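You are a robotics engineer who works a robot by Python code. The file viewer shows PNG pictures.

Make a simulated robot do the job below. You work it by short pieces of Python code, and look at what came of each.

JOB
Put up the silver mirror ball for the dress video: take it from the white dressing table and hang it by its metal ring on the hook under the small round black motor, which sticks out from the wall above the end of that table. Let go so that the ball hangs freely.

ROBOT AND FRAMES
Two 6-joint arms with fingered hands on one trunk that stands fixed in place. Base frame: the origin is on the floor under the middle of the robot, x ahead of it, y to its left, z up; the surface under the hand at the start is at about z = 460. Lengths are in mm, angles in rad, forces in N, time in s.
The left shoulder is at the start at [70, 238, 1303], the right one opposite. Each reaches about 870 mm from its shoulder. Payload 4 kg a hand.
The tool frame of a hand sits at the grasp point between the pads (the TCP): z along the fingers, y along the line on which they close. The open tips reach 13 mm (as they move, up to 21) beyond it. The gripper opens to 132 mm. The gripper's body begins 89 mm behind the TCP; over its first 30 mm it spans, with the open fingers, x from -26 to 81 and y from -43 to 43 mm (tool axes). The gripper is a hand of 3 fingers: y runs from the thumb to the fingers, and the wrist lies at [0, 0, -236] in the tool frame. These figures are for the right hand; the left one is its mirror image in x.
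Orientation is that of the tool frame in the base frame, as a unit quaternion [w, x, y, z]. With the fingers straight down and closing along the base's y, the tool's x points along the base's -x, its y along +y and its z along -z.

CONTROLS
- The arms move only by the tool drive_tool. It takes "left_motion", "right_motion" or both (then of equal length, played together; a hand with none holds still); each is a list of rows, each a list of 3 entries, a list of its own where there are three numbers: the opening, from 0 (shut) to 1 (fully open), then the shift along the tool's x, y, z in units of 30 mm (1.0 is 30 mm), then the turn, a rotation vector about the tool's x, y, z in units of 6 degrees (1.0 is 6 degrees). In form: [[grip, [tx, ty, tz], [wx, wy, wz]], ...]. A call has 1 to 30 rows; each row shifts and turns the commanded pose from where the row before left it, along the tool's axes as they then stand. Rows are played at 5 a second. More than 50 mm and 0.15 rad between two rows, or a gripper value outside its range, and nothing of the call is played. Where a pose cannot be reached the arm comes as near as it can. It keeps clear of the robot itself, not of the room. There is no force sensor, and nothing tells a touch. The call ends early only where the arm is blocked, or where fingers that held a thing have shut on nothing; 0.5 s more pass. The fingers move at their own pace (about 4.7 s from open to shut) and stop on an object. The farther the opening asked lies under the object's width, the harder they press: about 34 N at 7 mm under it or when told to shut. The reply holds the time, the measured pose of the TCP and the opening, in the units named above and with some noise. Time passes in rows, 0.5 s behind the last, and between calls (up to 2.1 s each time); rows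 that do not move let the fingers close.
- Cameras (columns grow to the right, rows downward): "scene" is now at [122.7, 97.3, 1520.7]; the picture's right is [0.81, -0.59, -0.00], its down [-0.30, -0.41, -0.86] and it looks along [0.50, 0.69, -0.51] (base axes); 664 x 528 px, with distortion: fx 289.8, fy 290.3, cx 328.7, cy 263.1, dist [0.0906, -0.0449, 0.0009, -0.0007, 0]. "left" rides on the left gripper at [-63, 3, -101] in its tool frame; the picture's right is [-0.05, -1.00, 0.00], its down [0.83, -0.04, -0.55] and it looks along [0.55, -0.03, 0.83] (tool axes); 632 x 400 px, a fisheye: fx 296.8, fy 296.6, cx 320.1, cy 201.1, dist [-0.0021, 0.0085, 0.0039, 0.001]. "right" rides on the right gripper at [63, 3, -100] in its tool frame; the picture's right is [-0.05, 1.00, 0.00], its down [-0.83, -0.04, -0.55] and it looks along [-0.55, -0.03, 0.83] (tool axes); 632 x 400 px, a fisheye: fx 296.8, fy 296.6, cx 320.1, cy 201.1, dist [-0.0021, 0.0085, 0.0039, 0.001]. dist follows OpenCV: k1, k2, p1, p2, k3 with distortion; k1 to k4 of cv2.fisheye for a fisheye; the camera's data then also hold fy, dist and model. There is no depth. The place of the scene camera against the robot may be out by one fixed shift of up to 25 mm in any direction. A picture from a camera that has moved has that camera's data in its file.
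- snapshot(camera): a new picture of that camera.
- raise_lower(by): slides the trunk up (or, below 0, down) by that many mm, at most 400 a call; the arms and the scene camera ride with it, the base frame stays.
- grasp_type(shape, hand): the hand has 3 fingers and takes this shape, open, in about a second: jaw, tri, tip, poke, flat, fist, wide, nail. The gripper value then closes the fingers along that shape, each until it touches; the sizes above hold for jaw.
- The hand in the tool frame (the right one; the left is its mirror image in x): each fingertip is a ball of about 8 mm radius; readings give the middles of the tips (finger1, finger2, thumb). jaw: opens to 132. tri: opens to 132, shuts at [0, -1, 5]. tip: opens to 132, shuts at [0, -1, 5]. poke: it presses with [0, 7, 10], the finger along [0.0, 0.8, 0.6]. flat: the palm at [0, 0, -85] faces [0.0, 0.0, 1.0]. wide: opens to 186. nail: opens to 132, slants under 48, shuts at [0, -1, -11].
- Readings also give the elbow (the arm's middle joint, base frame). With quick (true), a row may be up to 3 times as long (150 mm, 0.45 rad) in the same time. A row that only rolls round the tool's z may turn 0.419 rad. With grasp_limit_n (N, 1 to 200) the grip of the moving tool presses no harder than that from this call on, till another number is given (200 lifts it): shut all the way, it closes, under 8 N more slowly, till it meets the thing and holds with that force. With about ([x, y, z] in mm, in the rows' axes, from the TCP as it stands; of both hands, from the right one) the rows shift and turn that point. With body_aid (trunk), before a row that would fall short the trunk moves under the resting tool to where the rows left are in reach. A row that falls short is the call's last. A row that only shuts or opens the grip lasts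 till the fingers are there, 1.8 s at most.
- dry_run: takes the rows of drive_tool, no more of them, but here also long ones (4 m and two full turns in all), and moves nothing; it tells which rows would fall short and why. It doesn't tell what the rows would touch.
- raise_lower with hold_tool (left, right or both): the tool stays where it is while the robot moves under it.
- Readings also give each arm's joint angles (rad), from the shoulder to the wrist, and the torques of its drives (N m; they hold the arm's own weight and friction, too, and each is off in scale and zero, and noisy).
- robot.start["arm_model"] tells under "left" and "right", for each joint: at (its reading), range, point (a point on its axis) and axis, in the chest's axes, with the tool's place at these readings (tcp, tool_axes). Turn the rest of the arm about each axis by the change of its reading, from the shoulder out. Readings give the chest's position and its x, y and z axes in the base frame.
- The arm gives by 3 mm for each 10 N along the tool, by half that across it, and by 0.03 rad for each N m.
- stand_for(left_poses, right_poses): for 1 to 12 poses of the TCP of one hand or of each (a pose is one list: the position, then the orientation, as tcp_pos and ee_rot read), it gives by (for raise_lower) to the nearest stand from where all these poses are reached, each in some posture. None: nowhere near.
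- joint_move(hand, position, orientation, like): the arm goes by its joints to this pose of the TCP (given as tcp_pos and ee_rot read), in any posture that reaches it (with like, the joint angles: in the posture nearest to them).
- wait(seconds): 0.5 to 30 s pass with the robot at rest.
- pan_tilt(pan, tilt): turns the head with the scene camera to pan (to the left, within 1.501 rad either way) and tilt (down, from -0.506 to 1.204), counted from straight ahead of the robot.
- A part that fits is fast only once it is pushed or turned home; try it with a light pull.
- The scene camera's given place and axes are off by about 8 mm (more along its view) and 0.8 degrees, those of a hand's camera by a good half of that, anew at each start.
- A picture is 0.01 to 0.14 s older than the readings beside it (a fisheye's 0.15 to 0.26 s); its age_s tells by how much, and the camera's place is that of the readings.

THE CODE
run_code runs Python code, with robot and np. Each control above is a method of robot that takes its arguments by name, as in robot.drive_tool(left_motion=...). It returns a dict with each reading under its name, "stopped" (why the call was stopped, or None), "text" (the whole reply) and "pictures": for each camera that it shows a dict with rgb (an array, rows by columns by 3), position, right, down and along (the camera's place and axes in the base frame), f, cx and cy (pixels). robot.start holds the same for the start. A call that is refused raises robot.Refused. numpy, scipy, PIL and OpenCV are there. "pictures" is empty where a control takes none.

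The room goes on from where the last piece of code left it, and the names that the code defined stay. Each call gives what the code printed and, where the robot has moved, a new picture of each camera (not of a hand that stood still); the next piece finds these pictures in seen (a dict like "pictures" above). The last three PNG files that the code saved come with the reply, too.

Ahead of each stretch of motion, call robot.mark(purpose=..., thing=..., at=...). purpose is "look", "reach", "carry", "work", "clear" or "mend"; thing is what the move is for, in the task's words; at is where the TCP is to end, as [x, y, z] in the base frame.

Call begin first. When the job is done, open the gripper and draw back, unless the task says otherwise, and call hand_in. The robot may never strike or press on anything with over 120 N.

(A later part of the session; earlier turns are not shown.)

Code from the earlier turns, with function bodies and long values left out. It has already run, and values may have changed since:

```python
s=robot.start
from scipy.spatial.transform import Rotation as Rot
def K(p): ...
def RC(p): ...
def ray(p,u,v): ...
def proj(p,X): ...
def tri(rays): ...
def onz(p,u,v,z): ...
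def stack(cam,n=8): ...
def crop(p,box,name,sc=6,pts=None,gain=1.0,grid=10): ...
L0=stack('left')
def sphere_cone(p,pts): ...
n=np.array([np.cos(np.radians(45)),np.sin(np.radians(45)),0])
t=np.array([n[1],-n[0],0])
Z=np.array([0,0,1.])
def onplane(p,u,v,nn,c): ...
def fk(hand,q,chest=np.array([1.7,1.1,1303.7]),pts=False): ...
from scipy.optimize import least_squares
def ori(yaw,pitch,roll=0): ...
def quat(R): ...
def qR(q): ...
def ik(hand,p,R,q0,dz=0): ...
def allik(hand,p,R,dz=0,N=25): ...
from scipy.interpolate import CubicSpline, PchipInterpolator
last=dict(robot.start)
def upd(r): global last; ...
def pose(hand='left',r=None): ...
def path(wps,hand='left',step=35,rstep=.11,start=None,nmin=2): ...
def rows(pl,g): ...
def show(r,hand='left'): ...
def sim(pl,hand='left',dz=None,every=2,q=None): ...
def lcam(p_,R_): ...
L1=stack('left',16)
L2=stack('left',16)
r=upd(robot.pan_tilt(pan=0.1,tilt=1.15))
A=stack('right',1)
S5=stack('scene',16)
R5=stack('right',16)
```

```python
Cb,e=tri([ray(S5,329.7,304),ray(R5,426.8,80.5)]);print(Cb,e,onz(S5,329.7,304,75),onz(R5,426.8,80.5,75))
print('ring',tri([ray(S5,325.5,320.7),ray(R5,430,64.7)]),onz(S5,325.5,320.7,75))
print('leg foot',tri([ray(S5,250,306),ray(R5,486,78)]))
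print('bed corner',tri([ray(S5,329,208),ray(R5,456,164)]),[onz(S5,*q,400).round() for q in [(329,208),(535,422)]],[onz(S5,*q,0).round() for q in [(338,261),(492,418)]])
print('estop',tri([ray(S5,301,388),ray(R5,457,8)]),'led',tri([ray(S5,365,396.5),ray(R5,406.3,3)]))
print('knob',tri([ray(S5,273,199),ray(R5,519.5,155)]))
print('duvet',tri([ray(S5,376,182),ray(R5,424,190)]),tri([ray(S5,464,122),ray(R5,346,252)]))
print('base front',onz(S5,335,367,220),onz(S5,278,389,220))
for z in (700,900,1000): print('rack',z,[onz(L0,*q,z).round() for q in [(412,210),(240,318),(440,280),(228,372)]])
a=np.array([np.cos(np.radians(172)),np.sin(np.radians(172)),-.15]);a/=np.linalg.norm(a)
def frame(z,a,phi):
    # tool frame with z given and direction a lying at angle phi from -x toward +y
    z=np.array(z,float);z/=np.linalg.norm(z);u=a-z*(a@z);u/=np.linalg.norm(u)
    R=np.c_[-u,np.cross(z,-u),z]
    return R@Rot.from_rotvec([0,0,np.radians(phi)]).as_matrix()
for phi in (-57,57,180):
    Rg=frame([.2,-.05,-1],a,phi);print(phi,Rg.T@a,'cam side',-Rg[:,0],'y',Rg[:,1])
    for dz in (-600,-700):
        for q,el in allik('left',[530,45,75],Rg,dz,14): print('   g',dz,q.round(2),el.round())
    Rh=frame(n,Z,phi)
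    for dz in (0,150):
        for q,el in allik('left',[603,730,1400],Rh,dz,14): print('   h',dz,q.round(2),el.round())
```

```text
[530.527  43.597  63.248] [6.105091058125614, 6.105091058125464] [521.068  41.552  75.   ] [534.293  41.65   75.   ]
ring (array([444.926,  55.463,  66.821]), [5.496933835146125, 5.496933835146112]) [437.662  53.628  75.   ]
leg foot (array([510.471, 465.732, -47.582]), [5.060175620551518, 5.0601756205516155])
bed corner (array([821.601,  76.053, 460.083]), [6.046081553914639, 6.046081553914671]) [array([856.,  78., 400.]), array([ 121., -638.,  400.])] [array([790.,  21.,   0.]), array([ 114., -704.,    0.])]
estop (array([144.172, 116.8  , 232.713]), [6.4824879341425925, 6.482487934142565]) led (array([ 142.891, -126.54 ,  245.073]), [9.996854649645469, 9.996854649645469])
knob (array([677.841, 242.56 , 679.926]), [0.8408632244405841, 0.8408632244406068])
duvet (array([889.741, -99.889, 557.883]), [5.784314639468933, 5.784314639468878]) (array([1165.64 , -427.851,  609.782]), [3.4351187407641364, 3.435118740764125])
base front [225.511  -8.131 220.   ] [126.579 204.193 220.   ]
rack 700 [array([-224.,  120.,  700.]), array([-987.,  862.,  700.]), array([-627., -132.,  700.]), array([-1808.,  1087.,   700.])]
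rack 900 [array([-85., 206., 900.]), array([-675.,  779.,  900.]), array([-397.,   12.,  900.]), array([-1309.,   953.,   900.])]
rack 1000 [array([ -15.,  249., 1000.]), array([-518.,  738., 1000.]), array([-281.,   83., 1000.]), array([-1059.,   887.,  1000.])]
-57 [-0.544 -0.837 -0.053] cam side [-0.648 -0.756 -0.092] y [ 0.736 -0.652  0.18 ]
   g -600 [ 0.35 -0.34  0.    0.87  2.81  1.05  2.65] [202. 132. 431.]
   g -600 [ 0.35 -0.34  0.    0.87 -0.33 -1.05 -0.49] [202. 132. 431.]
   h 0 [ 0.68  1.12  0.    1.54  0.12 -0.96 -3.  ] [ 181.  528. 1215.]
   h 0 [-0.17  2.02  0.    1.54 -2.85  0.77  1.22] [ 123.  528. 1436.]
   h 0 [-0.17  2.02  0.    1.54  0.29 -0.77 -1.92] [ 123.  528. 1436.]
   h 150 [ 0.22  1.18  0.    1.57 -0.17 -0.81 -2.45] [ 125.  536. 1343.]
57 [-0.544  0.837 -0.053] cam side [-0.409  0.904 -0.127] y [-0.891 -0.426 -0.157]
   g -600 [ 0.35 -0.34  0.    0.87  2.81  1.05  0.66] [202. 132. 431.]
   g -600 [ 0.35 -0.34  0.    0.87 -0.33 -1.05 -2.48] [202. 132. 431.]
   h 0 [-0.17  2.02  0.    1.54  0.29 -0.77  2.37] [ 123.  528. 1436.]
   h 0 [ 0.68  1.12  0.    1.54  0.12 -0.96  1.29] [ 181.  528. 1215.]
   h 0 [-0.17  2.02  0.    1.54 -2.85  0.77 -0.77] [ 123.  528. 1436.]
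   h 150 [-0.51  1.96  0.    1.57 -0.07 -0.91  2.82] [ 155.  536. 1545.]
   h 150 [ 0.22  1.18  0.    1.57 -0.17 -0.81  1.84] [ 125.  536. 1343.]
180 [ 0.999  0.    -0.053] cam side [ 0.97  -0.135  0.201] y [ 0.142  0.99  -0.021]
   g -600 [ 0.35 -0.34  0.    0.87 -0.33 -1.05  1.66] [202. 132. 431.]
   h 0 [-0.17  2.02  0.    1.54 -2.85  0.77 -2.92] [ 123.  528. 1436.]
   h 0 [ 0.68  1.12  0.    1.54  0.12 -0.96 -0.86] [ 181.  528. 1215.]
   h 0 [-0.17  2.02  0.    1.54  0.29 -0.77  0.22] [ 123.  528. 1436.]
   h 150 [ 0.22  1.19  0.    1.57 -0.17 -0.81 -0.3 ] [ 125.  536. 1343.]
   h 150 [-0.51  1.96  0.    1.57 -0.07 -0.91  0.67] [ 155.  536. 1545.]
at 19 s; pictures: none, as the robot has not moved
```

```python
qa=np.array([-0.009,2.309,0,2.042,-2.73,0.899,0.408]);qb=np.array(last['left_joint angles'])
for u in np.linspace(0,1,11):
    p_,R_,J=fk('left',qa+(qb-qa)*u,pts=True);print(round(u,1),p_.round(),R_[:,2].round(2),[round(np.linalg.norm(p_+R_@np.array(k)-[606,519,822])) for k in ([0,80,5],[0,-80,5])])
print(robot.dry_run(left_motion=[[1,[0,0,-1],[0,0,0]]]).keys())
for zz in ([.2,-.05,-1],[.2,-.3,-1],[.2,-.5,-1],[0,-.3,-1],[.4,-.3,-1]):
  for dz in (-550,-600,-680):
    q,e,el=ik('left',np.array([528,42,75.]),frame(zz,a,-57),[.35,-.3,0,.87,-.33,-1.05,-.49],dz);print(zz,dz,q.round(2),round(e,1),el.round())
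for zz in ([.2,-.05,-1],[.2,-.3,-1]):
    print(robot.stand_for(left_poses=[[528,42,75]+quat(frame(zz,a,-57)),[500,70,220]+quat(frame(zz,a,-57))])['text'])
for yaw in (15,30,45,60,70):
  for dz in (80,190):
    q,e,el=ik('left',np.array([603,730,1400.]),frame(ori(yaw,0)[:,2],Z,-57),[.22,1.18,0,1.57,-.17,-.81,-2.45],dz);print(yaw,dz,q.round(2),round(e,1),el.round())
```

```text
0.0 [ 604.  502. 1439.] [0.88 0.47 0.  ] [621, 624]
0.1 [ 581.  518. 1285.] [ 0.76  0.44 -0.47] [443, 492]
0.2 [ 539.  462. 1159.] [ 0.58  0.12 -0.81] [320, 384]
0.3 [ 496.  365. 1099.] [ 0.41 -0.35 -0.85] [337, 347]
0.4 [ 467.  275. 1111.] [ 0.31 -0.75 -0.58] [439, 380]
0.5 [ 464.  231. 1167.] [ 0.34 -0.93 -0.12] [529, 425]
0.6 [ 482.  251. 1224.] [ 0.48 -0.81  0.34] [566, 443]
0.7 [ 509.  322. 1238.] [ 0.66 -0.45  0.6 ] [537, 416]
0.8 [ 526.  407. 1188.] [0.82 0.01 0.58] [448, 348]
0.9 [ 521.  462. 1080.] [0.88 0.37 0.29] [317, 258]
1.0 [494. 458. 948.] [ 0.86  0.49 -0.13] [194, 192]
dict_keys(['stopped', 'text', 'every row is in reach', 'left fingertips at the last pose, as now bent (base frame)', 'pictures'])
[0.2, -0.05, -1] -550 [ 0.54 -0.3   0.    0.39 -0.34 -0.77 -0.36] 0.0 [254. 144. 507.]
[0.2, -0.05, -1] -600 [ 0.34 -0.35  0.    0.87 -0.34 -1.05 -0.49] 0.0 [200. 130. 430.]
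[0.2, -0.05, -1] -680 [ 0.27 -0.4   0.    1.23 -0.34 -1.33 -0.59] 6.2 [177. 114. 347.]
[0.2, -0.3, -1] -550 [ 0.47 -0.22  0.    0.53  0.11 -0.79 -0.72] 0.0 [238. 170. 488.]
[0.2, -0.3, -1] -600 [ 0.31 -0.25  0.    0.94  0.05 -1.05 -0.69] 0.0 [195. 160. 418.]
[0.2, -0.3, -1] -680 [ 0.23 -0.3   0.    1.3  -0.02 -1.33 -0.68] 0.0 [171. 143. 334.]
[0.2, -0.5, -1] -550 [ 0.52 -0.15  0.    0.39  0.47 -0.76 -0.98] 0.0 [255. 191. 495.]
[0.2, -0.5, -1] -600 [ 0.33 -0.17  0.    0.89  0.33 -1.04 -0.83] 0.0 [201. 184. 415.]
[0.2, -0.5, -1] -680 [ 0.24 -0.21  0.    1.28  0.25 -1.33 -0.73] 0.0 [173. 171. 327.]
[0, -0.3, -1] -550 [ 0.68 -0.2   0.    0.19  0.18 -0.81 -0.74] 13.9 [292. 175. 530.]
[0, -0.3, -1] -600 [ 0.53 -0.22  0.    0.63  0.11 -1.14 -0.69] 0.0 [254. 169. 449.]
[0, -0.3, -1] -680 [ 0.4  -0.26  0.    1.09  0.05 -1.47 -0.65] 0.0 [218. 155. 351.]
[0.4, -0.3, -1] -550 [ 0.29 -0.24  0.    0.76  0.06 -0.67 -0.72] 0.0 [188. 164. 464.]
[0.4, -0.3, -1] -600 [ 0.17 -0.27  0.    1.08  0.01 -0.88 -0.71] 0.0 [154. 152. 405.]
[0.4, -0.3, -1] -680 [ 0.1  -0.34  0.    1.42 -0.06 -1.15 -0.72] 0.0 [130. 131. 327.]
by: None
by: None
15 80 [ 0.06  1.57  0.    1.27 -0.87  0.08 -1.3 ] 20.6 [ 100.  559. 1386.]
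15 190 [-0.31  1.57  0.    1.3  -1.57 -0.31 -0.49] 7.5 [  99.  559. 1485.]
30 80 [ 0.05  1.57  0.    1.51  0.1  -0.49 -2.26] 12.6 [ 100.  559. 1386.]
30 190 [-0.28  1.57  0.    1.5  -0.5  -0.53 -1.56] 0.9 [  99.  559. 1486.]
45 80 [ 0.38  1.22  0.    1.59 -0.   -0.87 -2.66] 0.0 [ 139.  539. 1292.]
45 190 [ 0.17  1.13  0.    1.54 -0.29 -0.77 -2.37] 0.0 [ 123.  528. 1363.]
60 80 [ 0.63  0.89  0.    1.51 -0.36 -1.1  -2.83] 0.0 [ 215.  487. 1239.]
60 190 [ 0.42  0.84  0.    1.47 -0.53 -1.   -2.56] 0.0 [ 184.  478. 1312.]
70 80 [ 0.77  0.73  0.    1.39 -0.63 -1.18 -2.84] 0.0 [ 259.  451. 1233.]
70 190 [ 0.57  0.7   0.    1.35 -0.74 -1.11 -2.58] 0.0 [ 227.  444. 1303.]
at 19 s; pictures: scene
```

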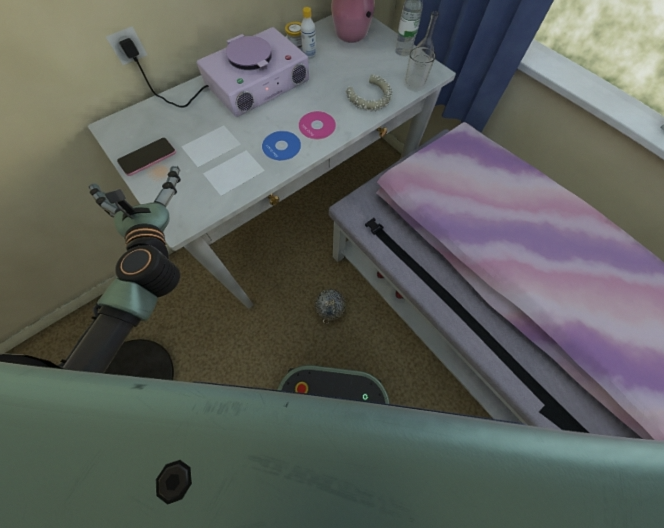

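```python
for zx in (-.3,0,.3,.7):
  for zy in (0,-.3,-.6,-1,-1.6):
    zz=[zx,zy,-1];Rg=frame(zz,a,-57)
    r=robot.stand_for(left_poses=[[528,42,75]+quat(Rg)]);by=r.get('by')
    q,e,el=ik('left',np.array([528,42,75.]),Rg,[.35,-.3,0,.87,-.33,-1.05,-.49],by if by is not None else -650)
    print(zz,r['text'],q.round(2),round(e,1),el.round())
for y in (42,100,150,200,250):
    print(y,[robot.stand_for(left_poses=[[528,y,z]+quat(frame([.2,0,-1],a,-57))])['text'] for z in (75,150,250,400)])
```

```text
[-0.3, 0, -1] by: None [ 0.87 -0.3   0.    0.19 -0.12 -1.31 -0.43] 16.0 [324. 143. 481.]
[-0.3, -0.3, -1] by: None [ 0.87 -0.21  0.    0.19  0.2  -1.28 -0.71] 7.0 [329. 173. 474.]
[-0.3, -0.6, -1] by: None [ 0.84 -0.12  0.    0.19  0.48 -1.27 -0.95] 6.1 [326. 199. 463.]
[-0.3, -1, -1] by: None [ 0.79 -0.05  0.    0.19  0.76 -1.27 -1.16] 11.7 [318. 221. 449.]
[-0.3, -1.6, -1] by: None [ 0.73 -0.01  0.    0.19  1.01 -1.29 -1.33] 22.3 [306. 237. 435.]
[0, 0, -1] by: None [ 0.48 -0.36  0.    0.84 -0.33 -1.37 -0.47] 0.0 [236. 125. 403.]
[0, -0.3, -1] by: None [ 0.43 -0.25  0.    0.96  0.07 -1.37 -0.66] 0.0 [226. 160. 384.]
[0, -0.6, -1] by: -700.0 [ 0.38 -0.16  0.    1.14  0.39 -1.5  -0.74] 0.0 [215. 188. 321.]
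[0, -1, -1] by: -700.0 [ 0.39 -0.06  0.    1.02  0.74 -1.44 -0.87] 0.0 [221. 220. 320.]
[0, -1.6, -1] by: None [ 0.69  0.    0.    0.19  1.12 -1.22 -1.39] 3.9 [299. 240. 427.]
[0.3, 0, -1] by: None [ 0.22 -0.4   0.    1.17 -0.41 -1.14 -0.56] 9.8 [164. 114. 373.]
[0.3, -0.3, -1] by: None [ 0.18 -0.3   0.    1.26 -0.02 -1.15 -0.7 ] 0.0 [155. 144. 358.]
[0.3, -0.6, -1] by: -600.0 [ 0.27 -0.15  0.    0.94  0.45 -0.97 -0.9 ] 0.0 [184. 191. 407.]
[0.3, -1, -1] by: None [ 0.27 -0.07  0.    1.02  0.78 -1.14 -0.97] 0.0 [184. 218. 354.]
[0.3, -1.6, -1] by: None [ 0.41  0.    0.    0.67  1.14 -1.18 -1.22] 0.0 [226. 239. 372.]
[0.7, 0, -1] by: None [ 0.   -0.4   0.    1.32 -0.39 -0.73 -0.66] 21.3 [102. 114. 359.]
[0.7, -0.3, -1] by: None [-0.02 -0.35  0.    1.38 -0.06 -0.77 -0.77] 0.0 [ 94. 129. 353.]
[0.7, -0.6, -1] by: None [ 0.01 -0.22  0.    1.34  0.37 -0.83 -0.88] 0.0 [104. 168. 342.]
[0.7, -1, -1] by: -600.0 [ 0.18 -0.09  0.    0.91  0.96 -0.77 -1.22] 0.0 [157. 211. 395.]
[0.7, -1.6, -1] by: None [ 0.22 -0.02  0.    0.93  1.18 -1.01 -1.2 ] 0.0 [170. 233. 348.]
42 ['by: None', 'by: None', 'by: None', 'by: None']
100 ['by: None', 'by: None', 'by: None', 'by: None']
150 ['by: None', 'by: -500.0', 'by: -400.0', 'by: None']
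200 ['by: -600.0', 'by: -600.0', 'by: -600.0', 'by: -400.0']
250 ['by: -600.0', 'by: -600.0', 'by: -600.0', 'by: -400.0']
at 19 s; pictures: scene
```

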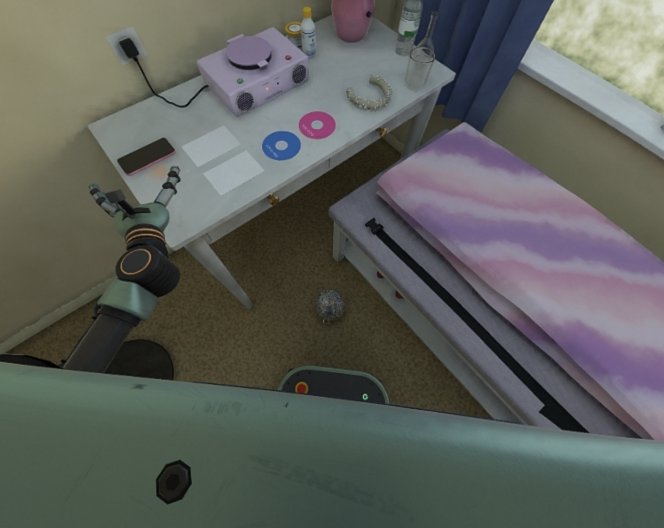

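```python
def boxd(X,lo,hi):
    X=np.atleast_2d(X);return np.linalg.norm(np.maximum(np.maximum(np.array(lo)-X,X-np.array(hi)),0),axis=1)
def segd(X,A,B):
    A=np.array(A,float);B=np.array(B,float);u=np.clip((X-A)@(B-A)/((B-A)@(B-A)),0,1);return np.linalg.norm(X-A-np.outer(u,B-A),axis=1)
def clear(q,dz,ball=False):
    p_,R_,J=fk('left',q,np.array([1.7,1.1,1303.7+dz]),True);X=[];r=[]
    for A,B,rr in ((J[1],J[3],65),(J[3],J[5],60),(J[5],p_-90*R_[:,2],50)):
        for u in np.linspace(0,1,8): X.append(A+(B-A)*u);r.append(rr)
    for k in ([0,100,-10],[0,-100,-10],[0,70,-50],[0,-70,-50],[-65,0,-101]): X.append(p_+R_@np.array(k));r.append(25)
    if ball: X.append(p_);r.append(110)
    X=np.array(X);r=np.array(r);Y=np.c_[X@n,X@t,X[:,2]]
    return {k:int((v-r).min()) for k,v in dict(table=boxd(Y,[615,-25,610],[1200,1300,750]),leg=segd(X,[500,440,0],[500,440,650])-25,
      bed=boxd(Y,[-900,520,0],[650,1300,465]),base=boxd(X,[-300,-230,0],[240,230,250]),form=segd(X,[120,900,600],[120,900,1400])-210).items()}
def jpath(qs,dz,step=35,rstep=.11):
    qs=np.array(qs);c=np.r_[0,np.cumsum(np.linalg.norm(np.diff(qs,axis=0),axis=1))];f=PchipInterpolator(c,qs)
    ch=np.array([1.7,1.1,1303.7+dz]);uu=np.linspace(0,c[-1],200);F=[fk('left',f(u),ch) for u in uu]
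    d=[max(np.linalg.norm(b[0]-a_[0])/step,np.linalg.norm(Rot.from_matrix(a_[1].T@b[1]).as_rotvec())/rstep,np.abs(f(u1)-f(u0)).max()/.14) for a_,b,u0,u1 in zip(F[:-1],F[1:],uu[:-1],uu[1:])]
    cc=np.r_[0,np.cumsum(d)];N=int(np.ceil(cc[-1]+1.6));w=np.ones(N);w[[0,-1]]=.4;w[[1,-2]]=.8
    us=np.interp(np.r_[0,np.cumsum(w)/w.sum()*cc[-1]],cc,uu)
    return [fk('left',f(u),ch) for u in us],f(us)
zg=np.array([.3,-.6,-1]);zg/=np.linalg.norm(zg);Rg=frame(zg,a,-57)
pre=np.array([528,42,75.])-190*zg
qpre,e,el=ik('left',pre,Rg,[.27,-.15,0,.94,.45,-.97,-.9],-600);print(pre,qpre,e,el)
qc=np.array(last['left_joint angles'])
pl,Q=jpath([qc,[-.33,.1,0,1.95,1.3,.15,-.35],[-.3,.03,0,1.93,1.3,-.15,-.45],qpre],0)
for (p_,R_),q in zip(pl,Q): print(p_.round(),R_[:,2].round(2),q.round(2),clear(q,0))
print(robot.dry_run(left_motion=rows(pl,1))['text'])
print(robot.dry_run(left_motion=rows(pl,1)+[[1,[0,0,190/90],[0,0,0]]]*3)['text'])
for dz in (-200,-400,-600): print(clear(qpre,dz))
```

```text
[480.664 136.672 232.786] [ 0.023  0.055  0.     1.78   0.576 -1.515 -0.646] 4.819829129027482e-13 [107.894 256.429 384.953]
[494. 458. 948.] [ 0.86  0.49 -0.13] [-0.42  0.46  0.    1.96  2.11  0.69 -0.05] {'table': 162, 'leg': 247, 'bed': 603, 'base': 680, 'form': 244}
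[495. 454. 954.] [ 0.86  0.49 -0.11] [-0.42  0.44  0.    1.95  2.06  0.68 -0.06] {'table': 165, 'leg': 250, 'bed': 603, 'base': 678, 'form': 247}
[497. 447. 965.] [ 0.87  0.49 -0.05] [-0.41  0.41  0.    1.95  1.96  0.66 -0.08] {'table': 172, 'leg': 257, 'bed': 602, 'base': 676, 'form': 255}
[501. 434. 978.] [0.88 0.47 0.01] [-0.4   0.37  0.    1.95  1.84  0.63 -0.11] {'table': 180, 'leg': 265, 'bed': 599, 'base': 674, 'form': 269}
[506. 418. 990.] [0.89 0.44 0.06] [-0.39  0.33  0.    1.95  1.72  0.59 -0.14] {'table': 186, 'leg': 273, 'bed': 593, 'base': 672, 'form': 286}
[512. 399. 999.] [0.91 0.4  0.1 ] [-0.38  0.29  0.    1.95  1.6   0.54 -0.17] {'table': 186, 'leg': 280, 'bed': 586, 'base': 670, 'form': 307}
[ 519.  377. 1006.] [0.93 0.35 0.13] [-0.37  0.24  0.    1.95  1.5   0.47 -0.21] {'table': 185, 'leg': 287, 'bed': 575, 'base': 669, 'form': 321}
[ 527.  352. 1009.] [0.95 0.28 0.14] [-0.36  0.2   0.    1.95  1.4   0.39 -0.25] {'table': 182, 'leg': 293, 'bed': 561, 'base': 669, 'form': 334}
[ 536.  322. 1008.] [0.97 0.2  0.13] [-0.35  0.15  0.    1.95  1.33  0.28 -0.29] {'table': 178, 'leg': 300, 'bed': 543, 'base': 670, 'form': 347}
[ 545.  289. 1003.] [0.99 0.11 0.1 ] [-0.33  0.1   0.    1.95  1.3   0.16 -0.35] {'table': 176, 'leg': 306, 'bed': 525, 'base': 671, 'form': 361}
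[551. 256. 995.] [1.   0.01 0.07] [-0.32  0.06  0.    1.94  1.3   0.04 -0.39] {'table': 179, 'leg': 312, 'bed': 506, 'base': 671, 'form': 373}
[554. 226. 986.] [ 1.   -0.09  0.03] [-0.31  0.04  0.    1.94  1.3  -0.08 -0.43] {'table': 184, 'leg': 318, 'bed': 491, 'base': 670, 'form': 381}
[555. 200. 980.] [ 0.98 -0.19  0.  ] [-0.29  0.03  0.    1.93  1.3  -0.19 -0.46] {'table': 192, 'leg': 323, 'bed': 479, 'base': 671, 'form': 382}
[554. 177. 974.] [ 0.96 -0.29 -0.02] [-0.28  0.03  0.    1.92  1.29 -0.3  -0.48] {'table': 200, 'leg': 328, 'bed': 470, 'base': 672, 'form': 382}
[551. 156. 968.] [ 0.92 -0.38 -0.06] [-0.26  0.03  0.    1.91  1.27 -0.41 -0.5 ] {'table': 207, 'leg': 331, 'bed': 461, 'base': 672, 'form': 382}
[547. 137. 961.] [ 0.88 -0.46 -0.09] [-0.24  0.03  0.    1.9   1.25 -0.51 -0.52] {'table': 214, 'leg': 332, 'bed': 453, 'base': 662, 'form': 382}
[542. 120. 953.] [ 0.83 -0.54 -0.14] [-0.23  0.03  0.    1.89  1.22 -0.61 -0.54] {'table': 220, 'leg': 331, 'bed': 445, 'base': 649, 'form': 381}
[535. 106. 944.] [ 0.78 -0.6  -0.19] [-0.21  0.03  0.    1.88  1.18 -0.7  -0.56] {'table': 222, 'leg': 331, 'bed': 438, 'base': 635, 'form': 381}
[529.  95. 933.] [ 0.72 -0.65 -0.24] [-0.19  0.03  0.    1.87  1.13 -0.8  -0.58] {'table': 222, 'leg': 331, 'bed': 431, 'base': 621, 'form': 380}
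[522.  87. 921.] [ 0.66 -0.68 -0.31] [-0.16  0.03  0.    1.86  1.08 -0.89 -0.59] {'table': 220, 'leg': 331, 'bed': 426, 'base': 606, 'form': 379}
[515.  82. 908.] [ 0.6  -0.7  -0.38] [-0.14  0.04  0.    1.85  1.02 -0.98 -0.61] {'table': 217, 'leg': 331, 'bed': 423, 'base': 592, 'form': 378}
[508.  82. 895.] [ 0.54 -0.71 -0.45] [-0.12  0.04  0.    1.84  0.96 -1.07 -0.62] {'table': 213, 'leg': 332, 'bed': 422, 'base': 579, 'form': 376}
[501.  85. 881.] [ 0.48 -0.7  -0.53] [-0.09  0.04  0.    1.83  0.9  -1.16 -0.63] {'table': 208, 'leg': 325, 'bed': 424, 'base': 567, 'form': 375}
[495.  91. 867.] [ 0.43 -0.67 -0.6 ] [-0.07  0.04  0.    1.82  0.83 -1.25 -0.63] {'table': 202, 'leg': 308, 'bed': 428, 'base': 556, 'form': 373}
[490. 102. 855.] [ 0.37 -0.63 -0.68] [-0.04  0.05  0.    1.81  0.75 -1.33 -0.64] {'table': 194, 'leg': 290, 'bed': 436, 'base': 548, 'form': 372}
[485. 116. 844.] [ 0.31 -0.58 -0.75] [-0.01  0.05  0.    1.79  0.67 -1.42 -0.64] {'table': 184, 'leg': 271, 'bed': 447, 'base': 543, 'form': 370}
[482. 129. 836.] [ 0.27 -0.53 -0.81] [ 0.01  0.05  0.    1.79  0.61 -1.48 -0.65] {'table': 174, 'leg': 255, 'bed': 449, 'base': 540, 'form': 369}
[481. 137. 833.] [ 0.25 -0.5  -0.83] [ 0.02  0.05  0.    1.78  0.58 -1.51 -0.65] {'table': 168, 'leg': 248, 'bed': 445, 'base': 540, 'form': 368}
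every row is in reach
left fingertips at the last pose, as now bent (base frame): [[527.0, 86.0, 867.0], [543.0, 103.0, 862.0], [432.0, 170.0, 789.0]]
every row is in reach
left fingertips at the last pose, as now bent (base frame): [[574.0, -9.0, 710.0], [591.0, 8.0, 705.0], [479.0, 75.0, 632.0]]
{'table': 98, 'leg': 183, 'bed': 275, 'base': 354, 'form': 368}
{'table': 76, 'leg': 116, 'bed': 174, 'base': 194, 'form': 368}
{'table': 166, 'leg': 116, 'bed': 172, 'base': 72, 'form': 380}
at 19 s; pictures: scene
```

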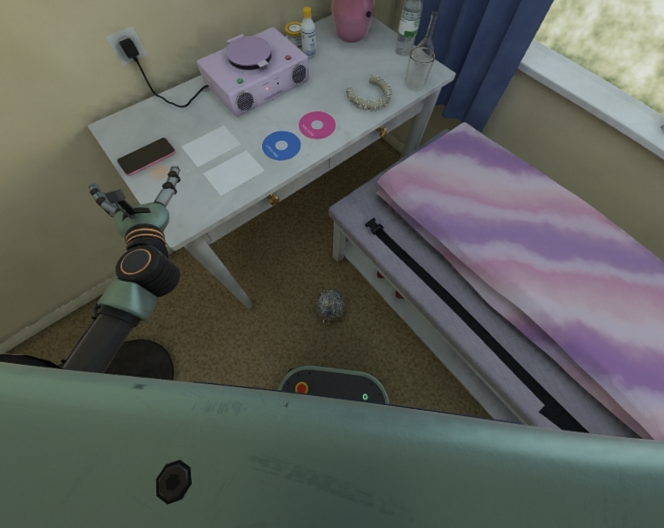

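```python
robot.mark(purpose='mend',thing='silver mirror ball',at=pl[-1][0].tolist())
r=upd(robot.drive_tool(left_motion=rows(pl,1)));show(r)
```

```text
stopped None | t 25.1
  tcp_pos [482.1, 135.2, 830.7]
  ee_rot [0.293, 0.867, 0.402, 0.005]
  width 132.2
  fingertips [[-12.2, 74.0, 4.9], [12.4, 74.2, 4.5], [-0.2, -74.2, 3.6]]
  joint angles [0.031, 0.056, 0.0, 1.775, 0.583, -1.518, -0.641]
  joint torques [8.81, 1.07, 0.73, 5.4, 0.47, 0.4, -0.06]
  elbow [109.9, 253.7, 984.5]
  chest [1.7, -1.5, 1302.8] [-749.0, 191.0]
at 25 s; pictures: scene, left
```

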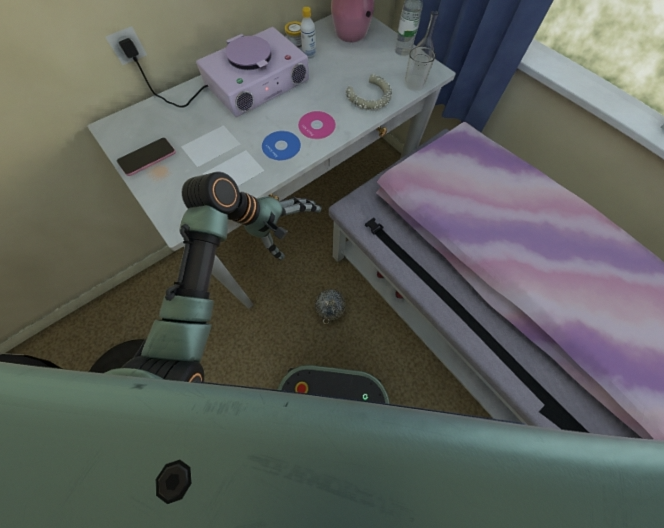

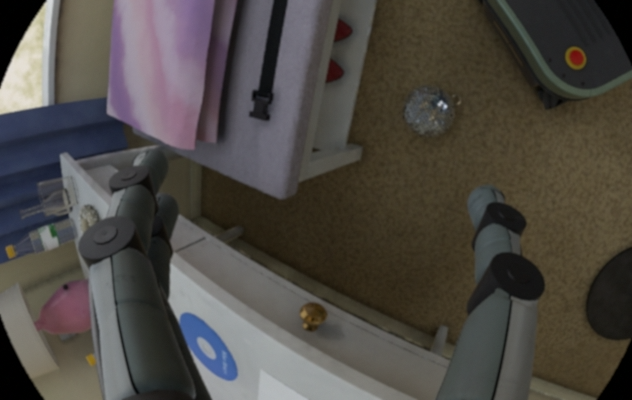

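```python
L4=stack('left',12);L4['pose']=pose();S6=stack('scene',8);S6['pose']=pose()
for q in [(405,172),(243,282),(412,210),(240,318)]: print(q,[onz(L0,*q,z).round() for z in (0,300,500)])
crop(L0,(200,120,632,400),'a.png',3,gain=1.5,grid=50)
crop(L4,(390,75,480,150),'b.png',10,gain=1.7)
print(tri([ray(L4,429.5,111.5),ray(S5,329.7,304),ray(R5,426.8,80.5)]))
```

```text
(405, 172) [array([-426.,  -70.,    0.]), array([-271.,   38.,  300.]), array([-168.,  110.,  500.])]
(243, 282) [array([-1515.,  1042.,     0.]), array([-1154.,   939.,   300.]), array([-913.,  870.,  500.])]
(412, 210) [array([-710., -181.,    0.]), array([-501.,  -52.,  300.]), array([-362.,   34.,  500.])]
(240, 318) [array([-2081.,  1150.,     0.]), array([-1612.,  1026.,   300.]), array([-1299.,   944.,   500.])]
(array([529.468,  45.493,  59.123]), [4.54238385558241, 5.109334985227812, 7.731639936766262])
at 25 s; pictures: a.png, b.png
```

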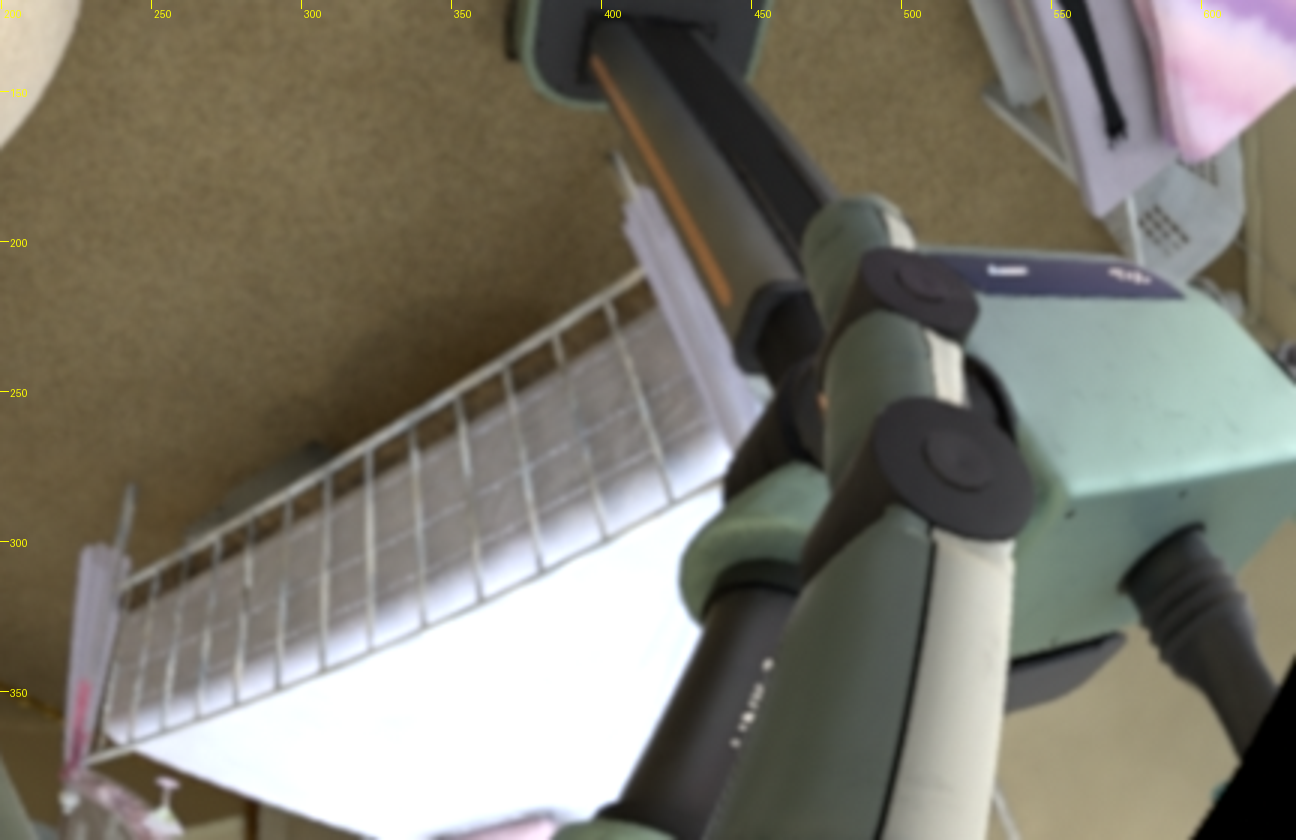

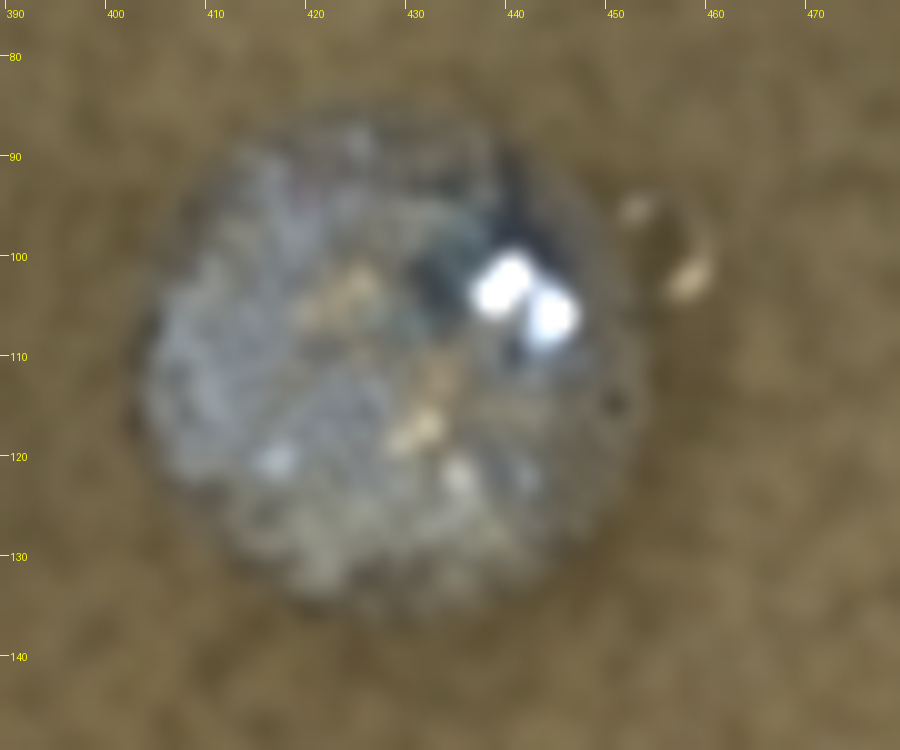

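```python
robot.mark(purpose='mend',thing='silver mirror ball',at=[482,135,231])
r=upd(robot.grasp_type(shape='wide',hand='left'))
r=upd(robot.raise_lower(by=-400));show(r);print(r['right_tcp_pos'])
L5=stack('left',12);L5['pose']=pose();S7=stack('scene',12);S7['pose']=pose()
u,v=proj(L5,[528,45,75])[0].astype(int);crop(L5,(u-65,v-60,u+75,v+60),'a.png',7,gain=1.6)
u,v=proj(S7,[520,45,75])[0].astype(int);crop(S7,(u-35,v-30,u+35,v+40),'b.png',13,gain=1.7,grid=5)
```

```text
stopped None | t 31.6
  tcp_pos [481.6, 133.7, 431.8]
  ee_rot [0.293, 0.867, 0.402, 0.005]
  width 184.5
  fingertips [[-11.6, 100.6, -11.6], [12.1, 101.2, -11.9], [-0.3, -100.8, -14.9]]
  joint angles [0.033, 0.054, 0.0, 1.772, 0.581, -1.518, -0.642]
  joint torques [8.6, 0.95, 0.7, 5.26, 0.4, 0.45, -0.11]
  elbow [110.4, 253.6, 579.9]
  chest [0.9, -1.3, 902.9] [-349.0, 591.0]
[323.1, -497.3, 1061.1]
at 32 s; pictures: scene, right, left, a.png, b.png
```

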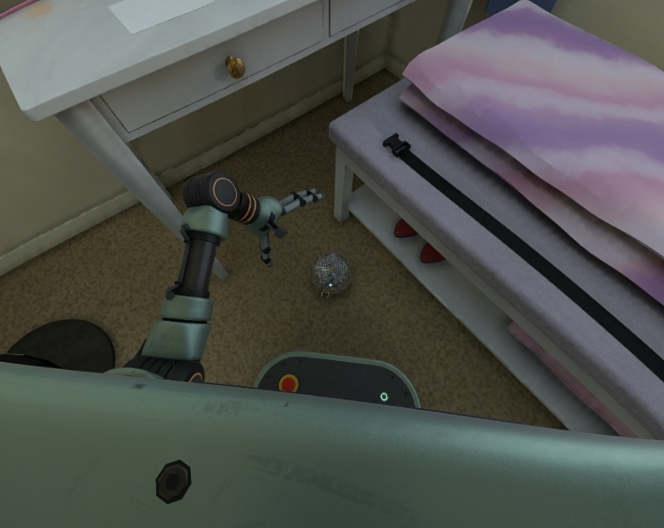

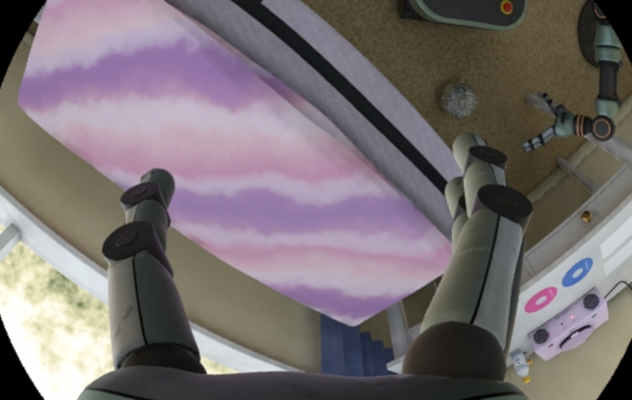

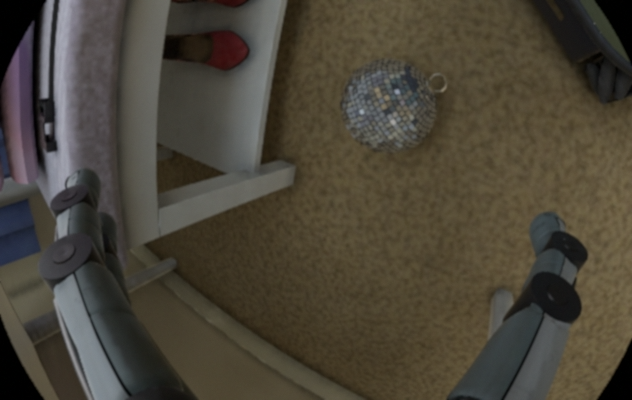

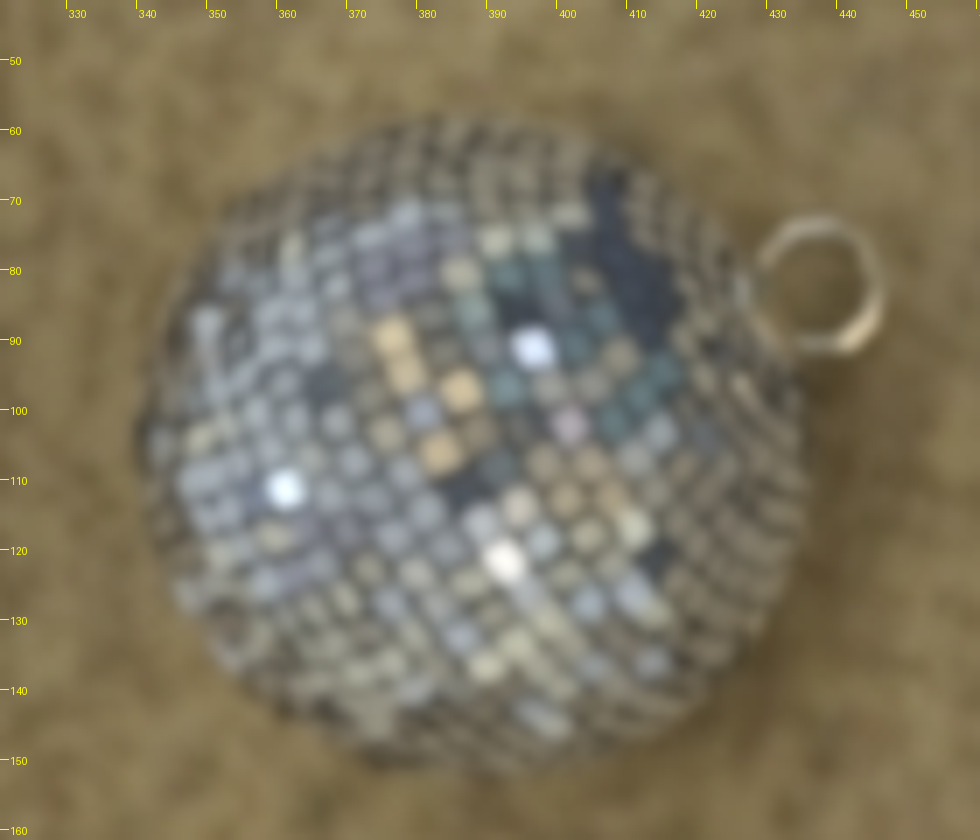

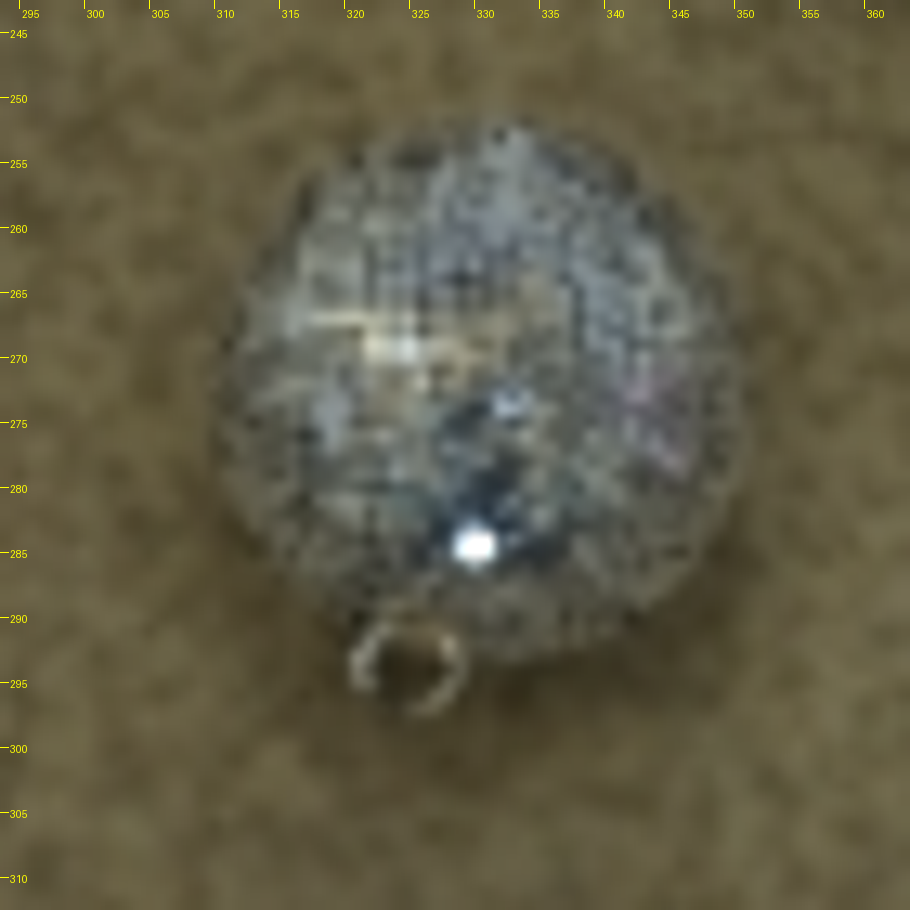

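```python
r=upd(robot.raise_lower(by=-200));show(r);print(r['right_tcp_pos'])
L6=stack('left',16);L6['pose']=pose();S8=stack('scene',16);S8['pose']=pose();R8=stack('right',16)
u,v=proj(L6,[528,45,75])[0].astype(int);crop(L6,(u-100,v-100,u+130,v+100),'a.png',5,gain=1.6)
u,v=proj(S8,[520,45,75])[0].astype(int);crop(S8,(u-35,v-35,u+35,v+40),'b.png',13,gain=1.7,grid=5)
```

```text
stopped None | t 34.6
  tcp_pos [481.5, 134.1, 231.7]
  ee_rot [0.293, 0.867, 0.402, 0.005]
  width 184.5
  fingertips [[-11.6, 100.6, -11.6], [12.1, 101.2, -11.9], [-0.3, -100.8, -14.9]]
  joint angles [0.031, 0.054, 0.0, 1.773, 0.581, -1.518, -0.641]
  joint torques [8.52, 0.9, 0.72, 5.34, 0.44, 0.47, -0.11]
  elbow [113.0, 254.4, 384.8]
  chest [0.4, -0.5, 703.9] [-149.0, 791.0]
[322.2, -498.4, 861.7]
at 35 s; pictures: scene, right, left, a.png, b.png
```

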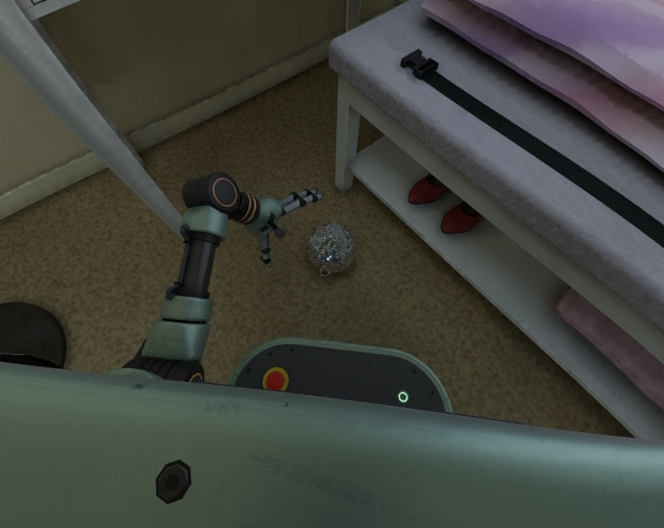

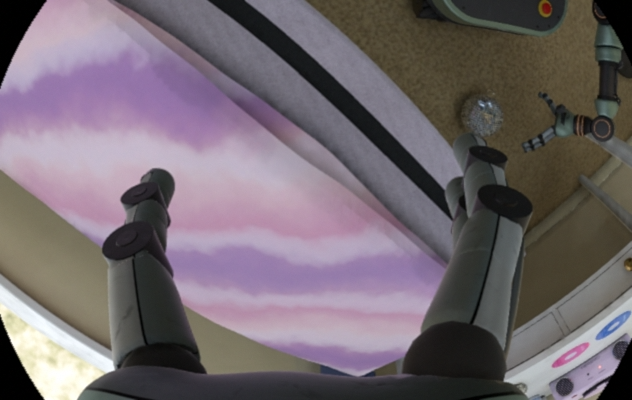

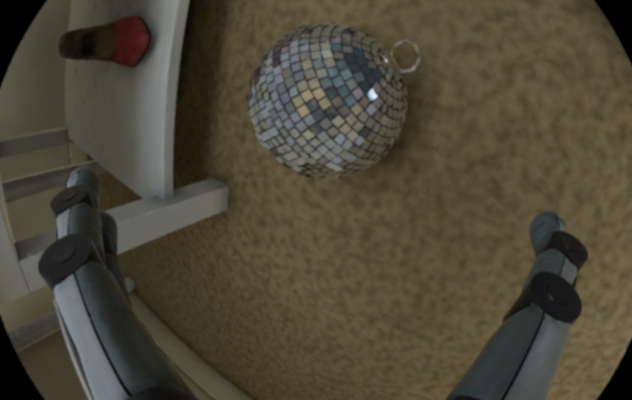

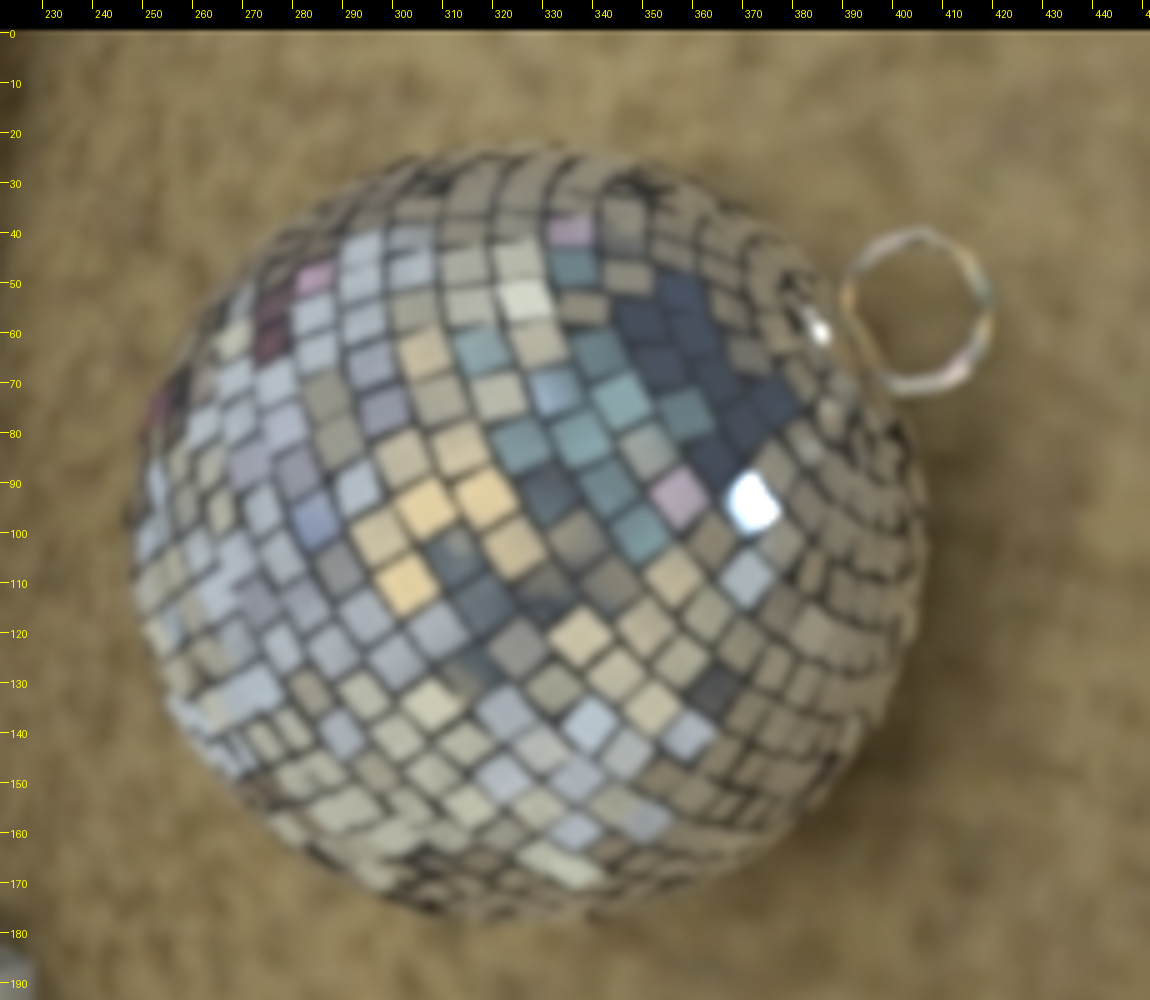

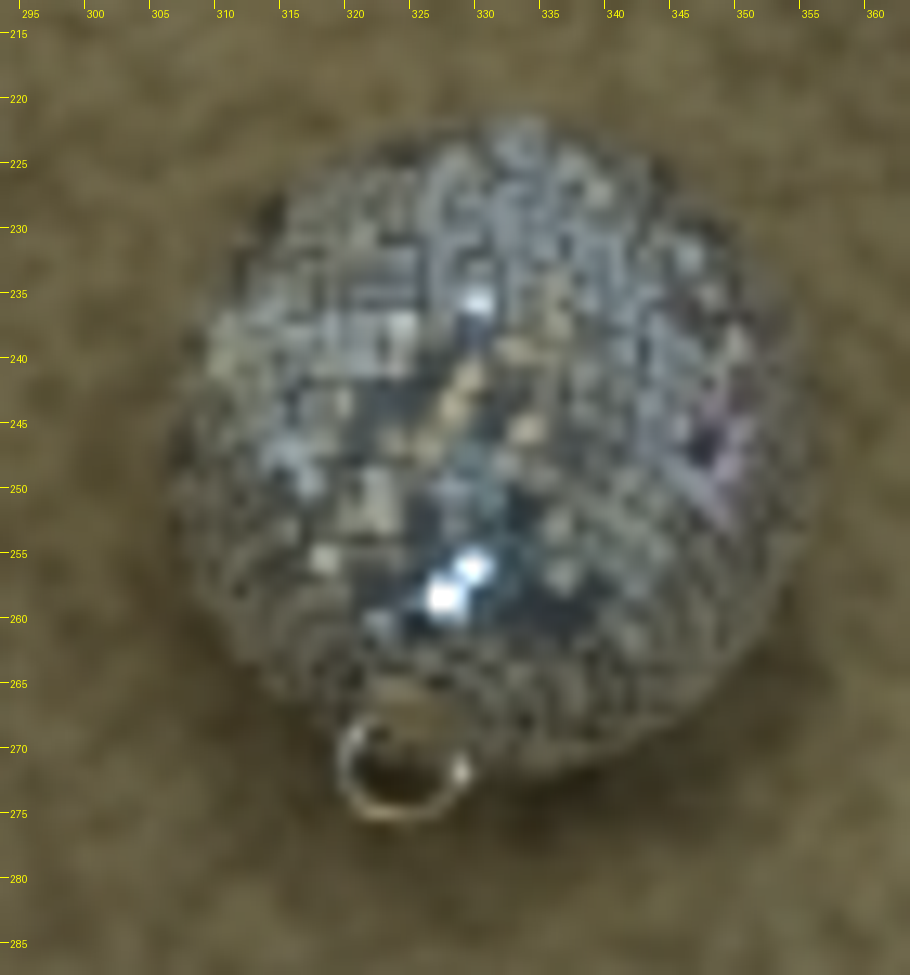

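```python
def cp(pts,u0,v0,sc): return [(u0+x/sc-.5,v0+y/sc-.5) for x,y in pts]
o6=cp([(540,143),(410,157),(250,283),(150,400),(127,520),(140,620),(170,715),(260,812),(390,898),(520,922),(600,918),(740,870),(880,720),(922,610),(930,530),(905,425),(730,203),(640,165)],222,-6,5)
o5=cp([(480,114),(225,205),(138,430),(175,595),(275,708),(380,765),(500,772),(700,690),(806,490),(790,370),(630,155)],320,42,7)
o8=cp([(520,117),(260,210),(168,470),(215,620),(560,778),(760,640),(820,450),(670,160)],293,212,13)
for c,o in ((L6,o6),(L5,o5),(S8,o8)):
    d,ang=sphere_cone(c,o);c['cone']=(d,ang)
    # resting on the floor: z centre = r
    D=c['position'][2]/(np.sin(ang)-d[2]);print(c['position']+D*d,D*np.sin(ang))
print(tri([(L6['position'],L6['cone'][0]),(L5['position'],L5['cone'][0]),ray(L4,428.3,110.7)]))
g6=cp([(918,234),(885,243),(853,275),(847,298),(895,386),(925,387),(955,375),(982,335),(987,295),(965,258)],222,-6,5)
g5=cp([(820,222),(785,232),(762,265),(800,347),(830,349),(858,335),(876,300),(862,245)],320,42,7)
g8=cp([(355,735),(343,765),(355,800),(380,815),(425,812),(462,772)],293,212,13)
d,ang=L6['cone'];Cb=L6['position']+d*75.5/np.sin(ang);print('Cb',Cb)
def ringframe(x):
    ax=ori(x[0],-x[1])[:,2];Rr=ori(x[0],-x[1],x[2]);return ax,Rr[:,0],Rr[:,1]
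def res(x):
    ax,nn,w=ringframe(x);out=[]
    for c,g,wt in ((L6,g6,1),(L5,g5,.6),(S8,g8,.35)):
        d=c['cone'][0];C=c['position']+d*((Cb-c['position'])@d);cen=C+ax*x[3]
        for q in g:
            o,dd=ray(c,*q);X=o+dd*((cen-o)@nn)/(dd@nn);out.append(wt*(np.linalg.norm(X-cen)-x[4]))
    return np.array(out)
for r0 in (-30,0,30):
    f=least_squares(res,[170,5,r0,92,14]);print(f.x,np.sqrt(np.mean(f.fun**2)),ringframe(f.x)[:2])
for rr in range(-40,41,10):
    f=least_squares(lambda y:res([y[0],y[1],rr,y[2],y[3]]),[170,5,92,14]);print(rr,f.x,np.sqrt(np.mean(f.fun**2)).round(3))
```

```text
[527.088  52.698  75.175] 75.17535112488788
[529.539  47.919  75.217] 75.21696530407957
[528.519  41.475  76.788] 76.78840789382866
(array([529.446,  47.135,  67.379]), [3.0646496392554576, 2.039449815126051, 3.710790981358673])
Cb [527.56   52.328  74.077]
[172.123  10.843  -1.777  89.464  12.973] 0.5495423003228123 (array([-0.973,  0.135,  0.188]), array([-0.182,  0.056, -0.982]))
[172.123  10.843  -1.777  89.464  12.973] 0.5495423003587316 (array([-0.973,  0.135,  0.188]), array([-0.182,  0.056, -0.982]))
[172.123  10.843  -1.777  89.464  12.973] 0.5495423003590906 (array([-0.973,  0.135,  0.188]), array([-0.182,  0.056, -0.982]))
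-40 [171.15   14.74   88.002  19.568] 2.121
-30 [171.644  13.245  89.274  16.171] 1.301
-20 [171.91   12.165  89.556  14.413] 0.835
-10 [172.054  11.369  89.554  13.431] 0.602
0 [172.134  10.739  89.438  12.905] 0.552
10 [172.181  10.193  89.249  12.701] 0.627
20 [172.21    9.685  88.991  12.768] 0.784
30 [172.228   9.188  88.647  13.115] 1.03
40 [172.236   8.696  88.172  13.811] 1.417
at 35 s; pictures: none, as the robot has not moved
```

```python
def toolcam(c):
    p_,R_=c['pose'];o=dict(c);o['position']=R_.T@(c['position']-p_)
    for k in('right','down','along'): o[k]=R_.T@c[k]
    return o
for c in (L1,L2,L4,L5,L6): o=toolcam(c);print(o['position'],o['along'],o['right'])
T6=toolcam(L6);T2=toolcam(L1)
def circ(C,r,nn,N=40):
    nn=np.array(nn,float);nn/=np.linalg.norm(nn);u=np.cross(nn,[.3,.5,.8]);u/=np.linalg.norm(u);v=np.cross(nn,u);th=np.linspace(0,2*np.pi,N,endpoint=False)
    return np.array(C)+r*(np.outer(np.cos(th),u)+np.outer(np.sin(th),v))
def sph(c,C,r,N=40):
    d=np.array(C)-c['position'];D=np.linalg.norm(d);return proj(c,circ(c['position']+d*(1-r*r/D/D),r*np.sqrt(1-r*r/D/D),d,N))
crop(T6,(0,140,632,400),'a.png',3,gain=2,grid=20,pts=np.vstack([sph(T6,k,8,20) for k in last['left_fingertips']]))
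crop(T2,(0,140,632,400),'b.png',3,gain=1.4,grid=20,pts=np.vstack([sph(T2,k,8,20) for k in s['left_fingertips']]))
crop(R8,(500,80,620,170),'c.png',8,gain=2)
```

```text
[ -64.174    2.657 -100.002] [ 0.555 -0.029  0.831] [-0.053 -0.999  0.   ]
[-63.147   2.798 -99.966] [ 0.555 -0.024  0.832] [-0.05  -0.999  0.005]
[ -62.589    5.052 -100.104] [ 0.555 -0.031  0.831] [-0.053 -0.999 -0.002]
[-61.115   5.379 -98.978] [ 0.556 -0.032  0.83 ] [-0.053 -0.999 -0.003]
[-62.471   3.56  -98.645] [ 0.556 -0.03   0.83 ] [-0.053 -0.999 -0.001]
at 35 s; pictures: a.png, b.png, c.png
```

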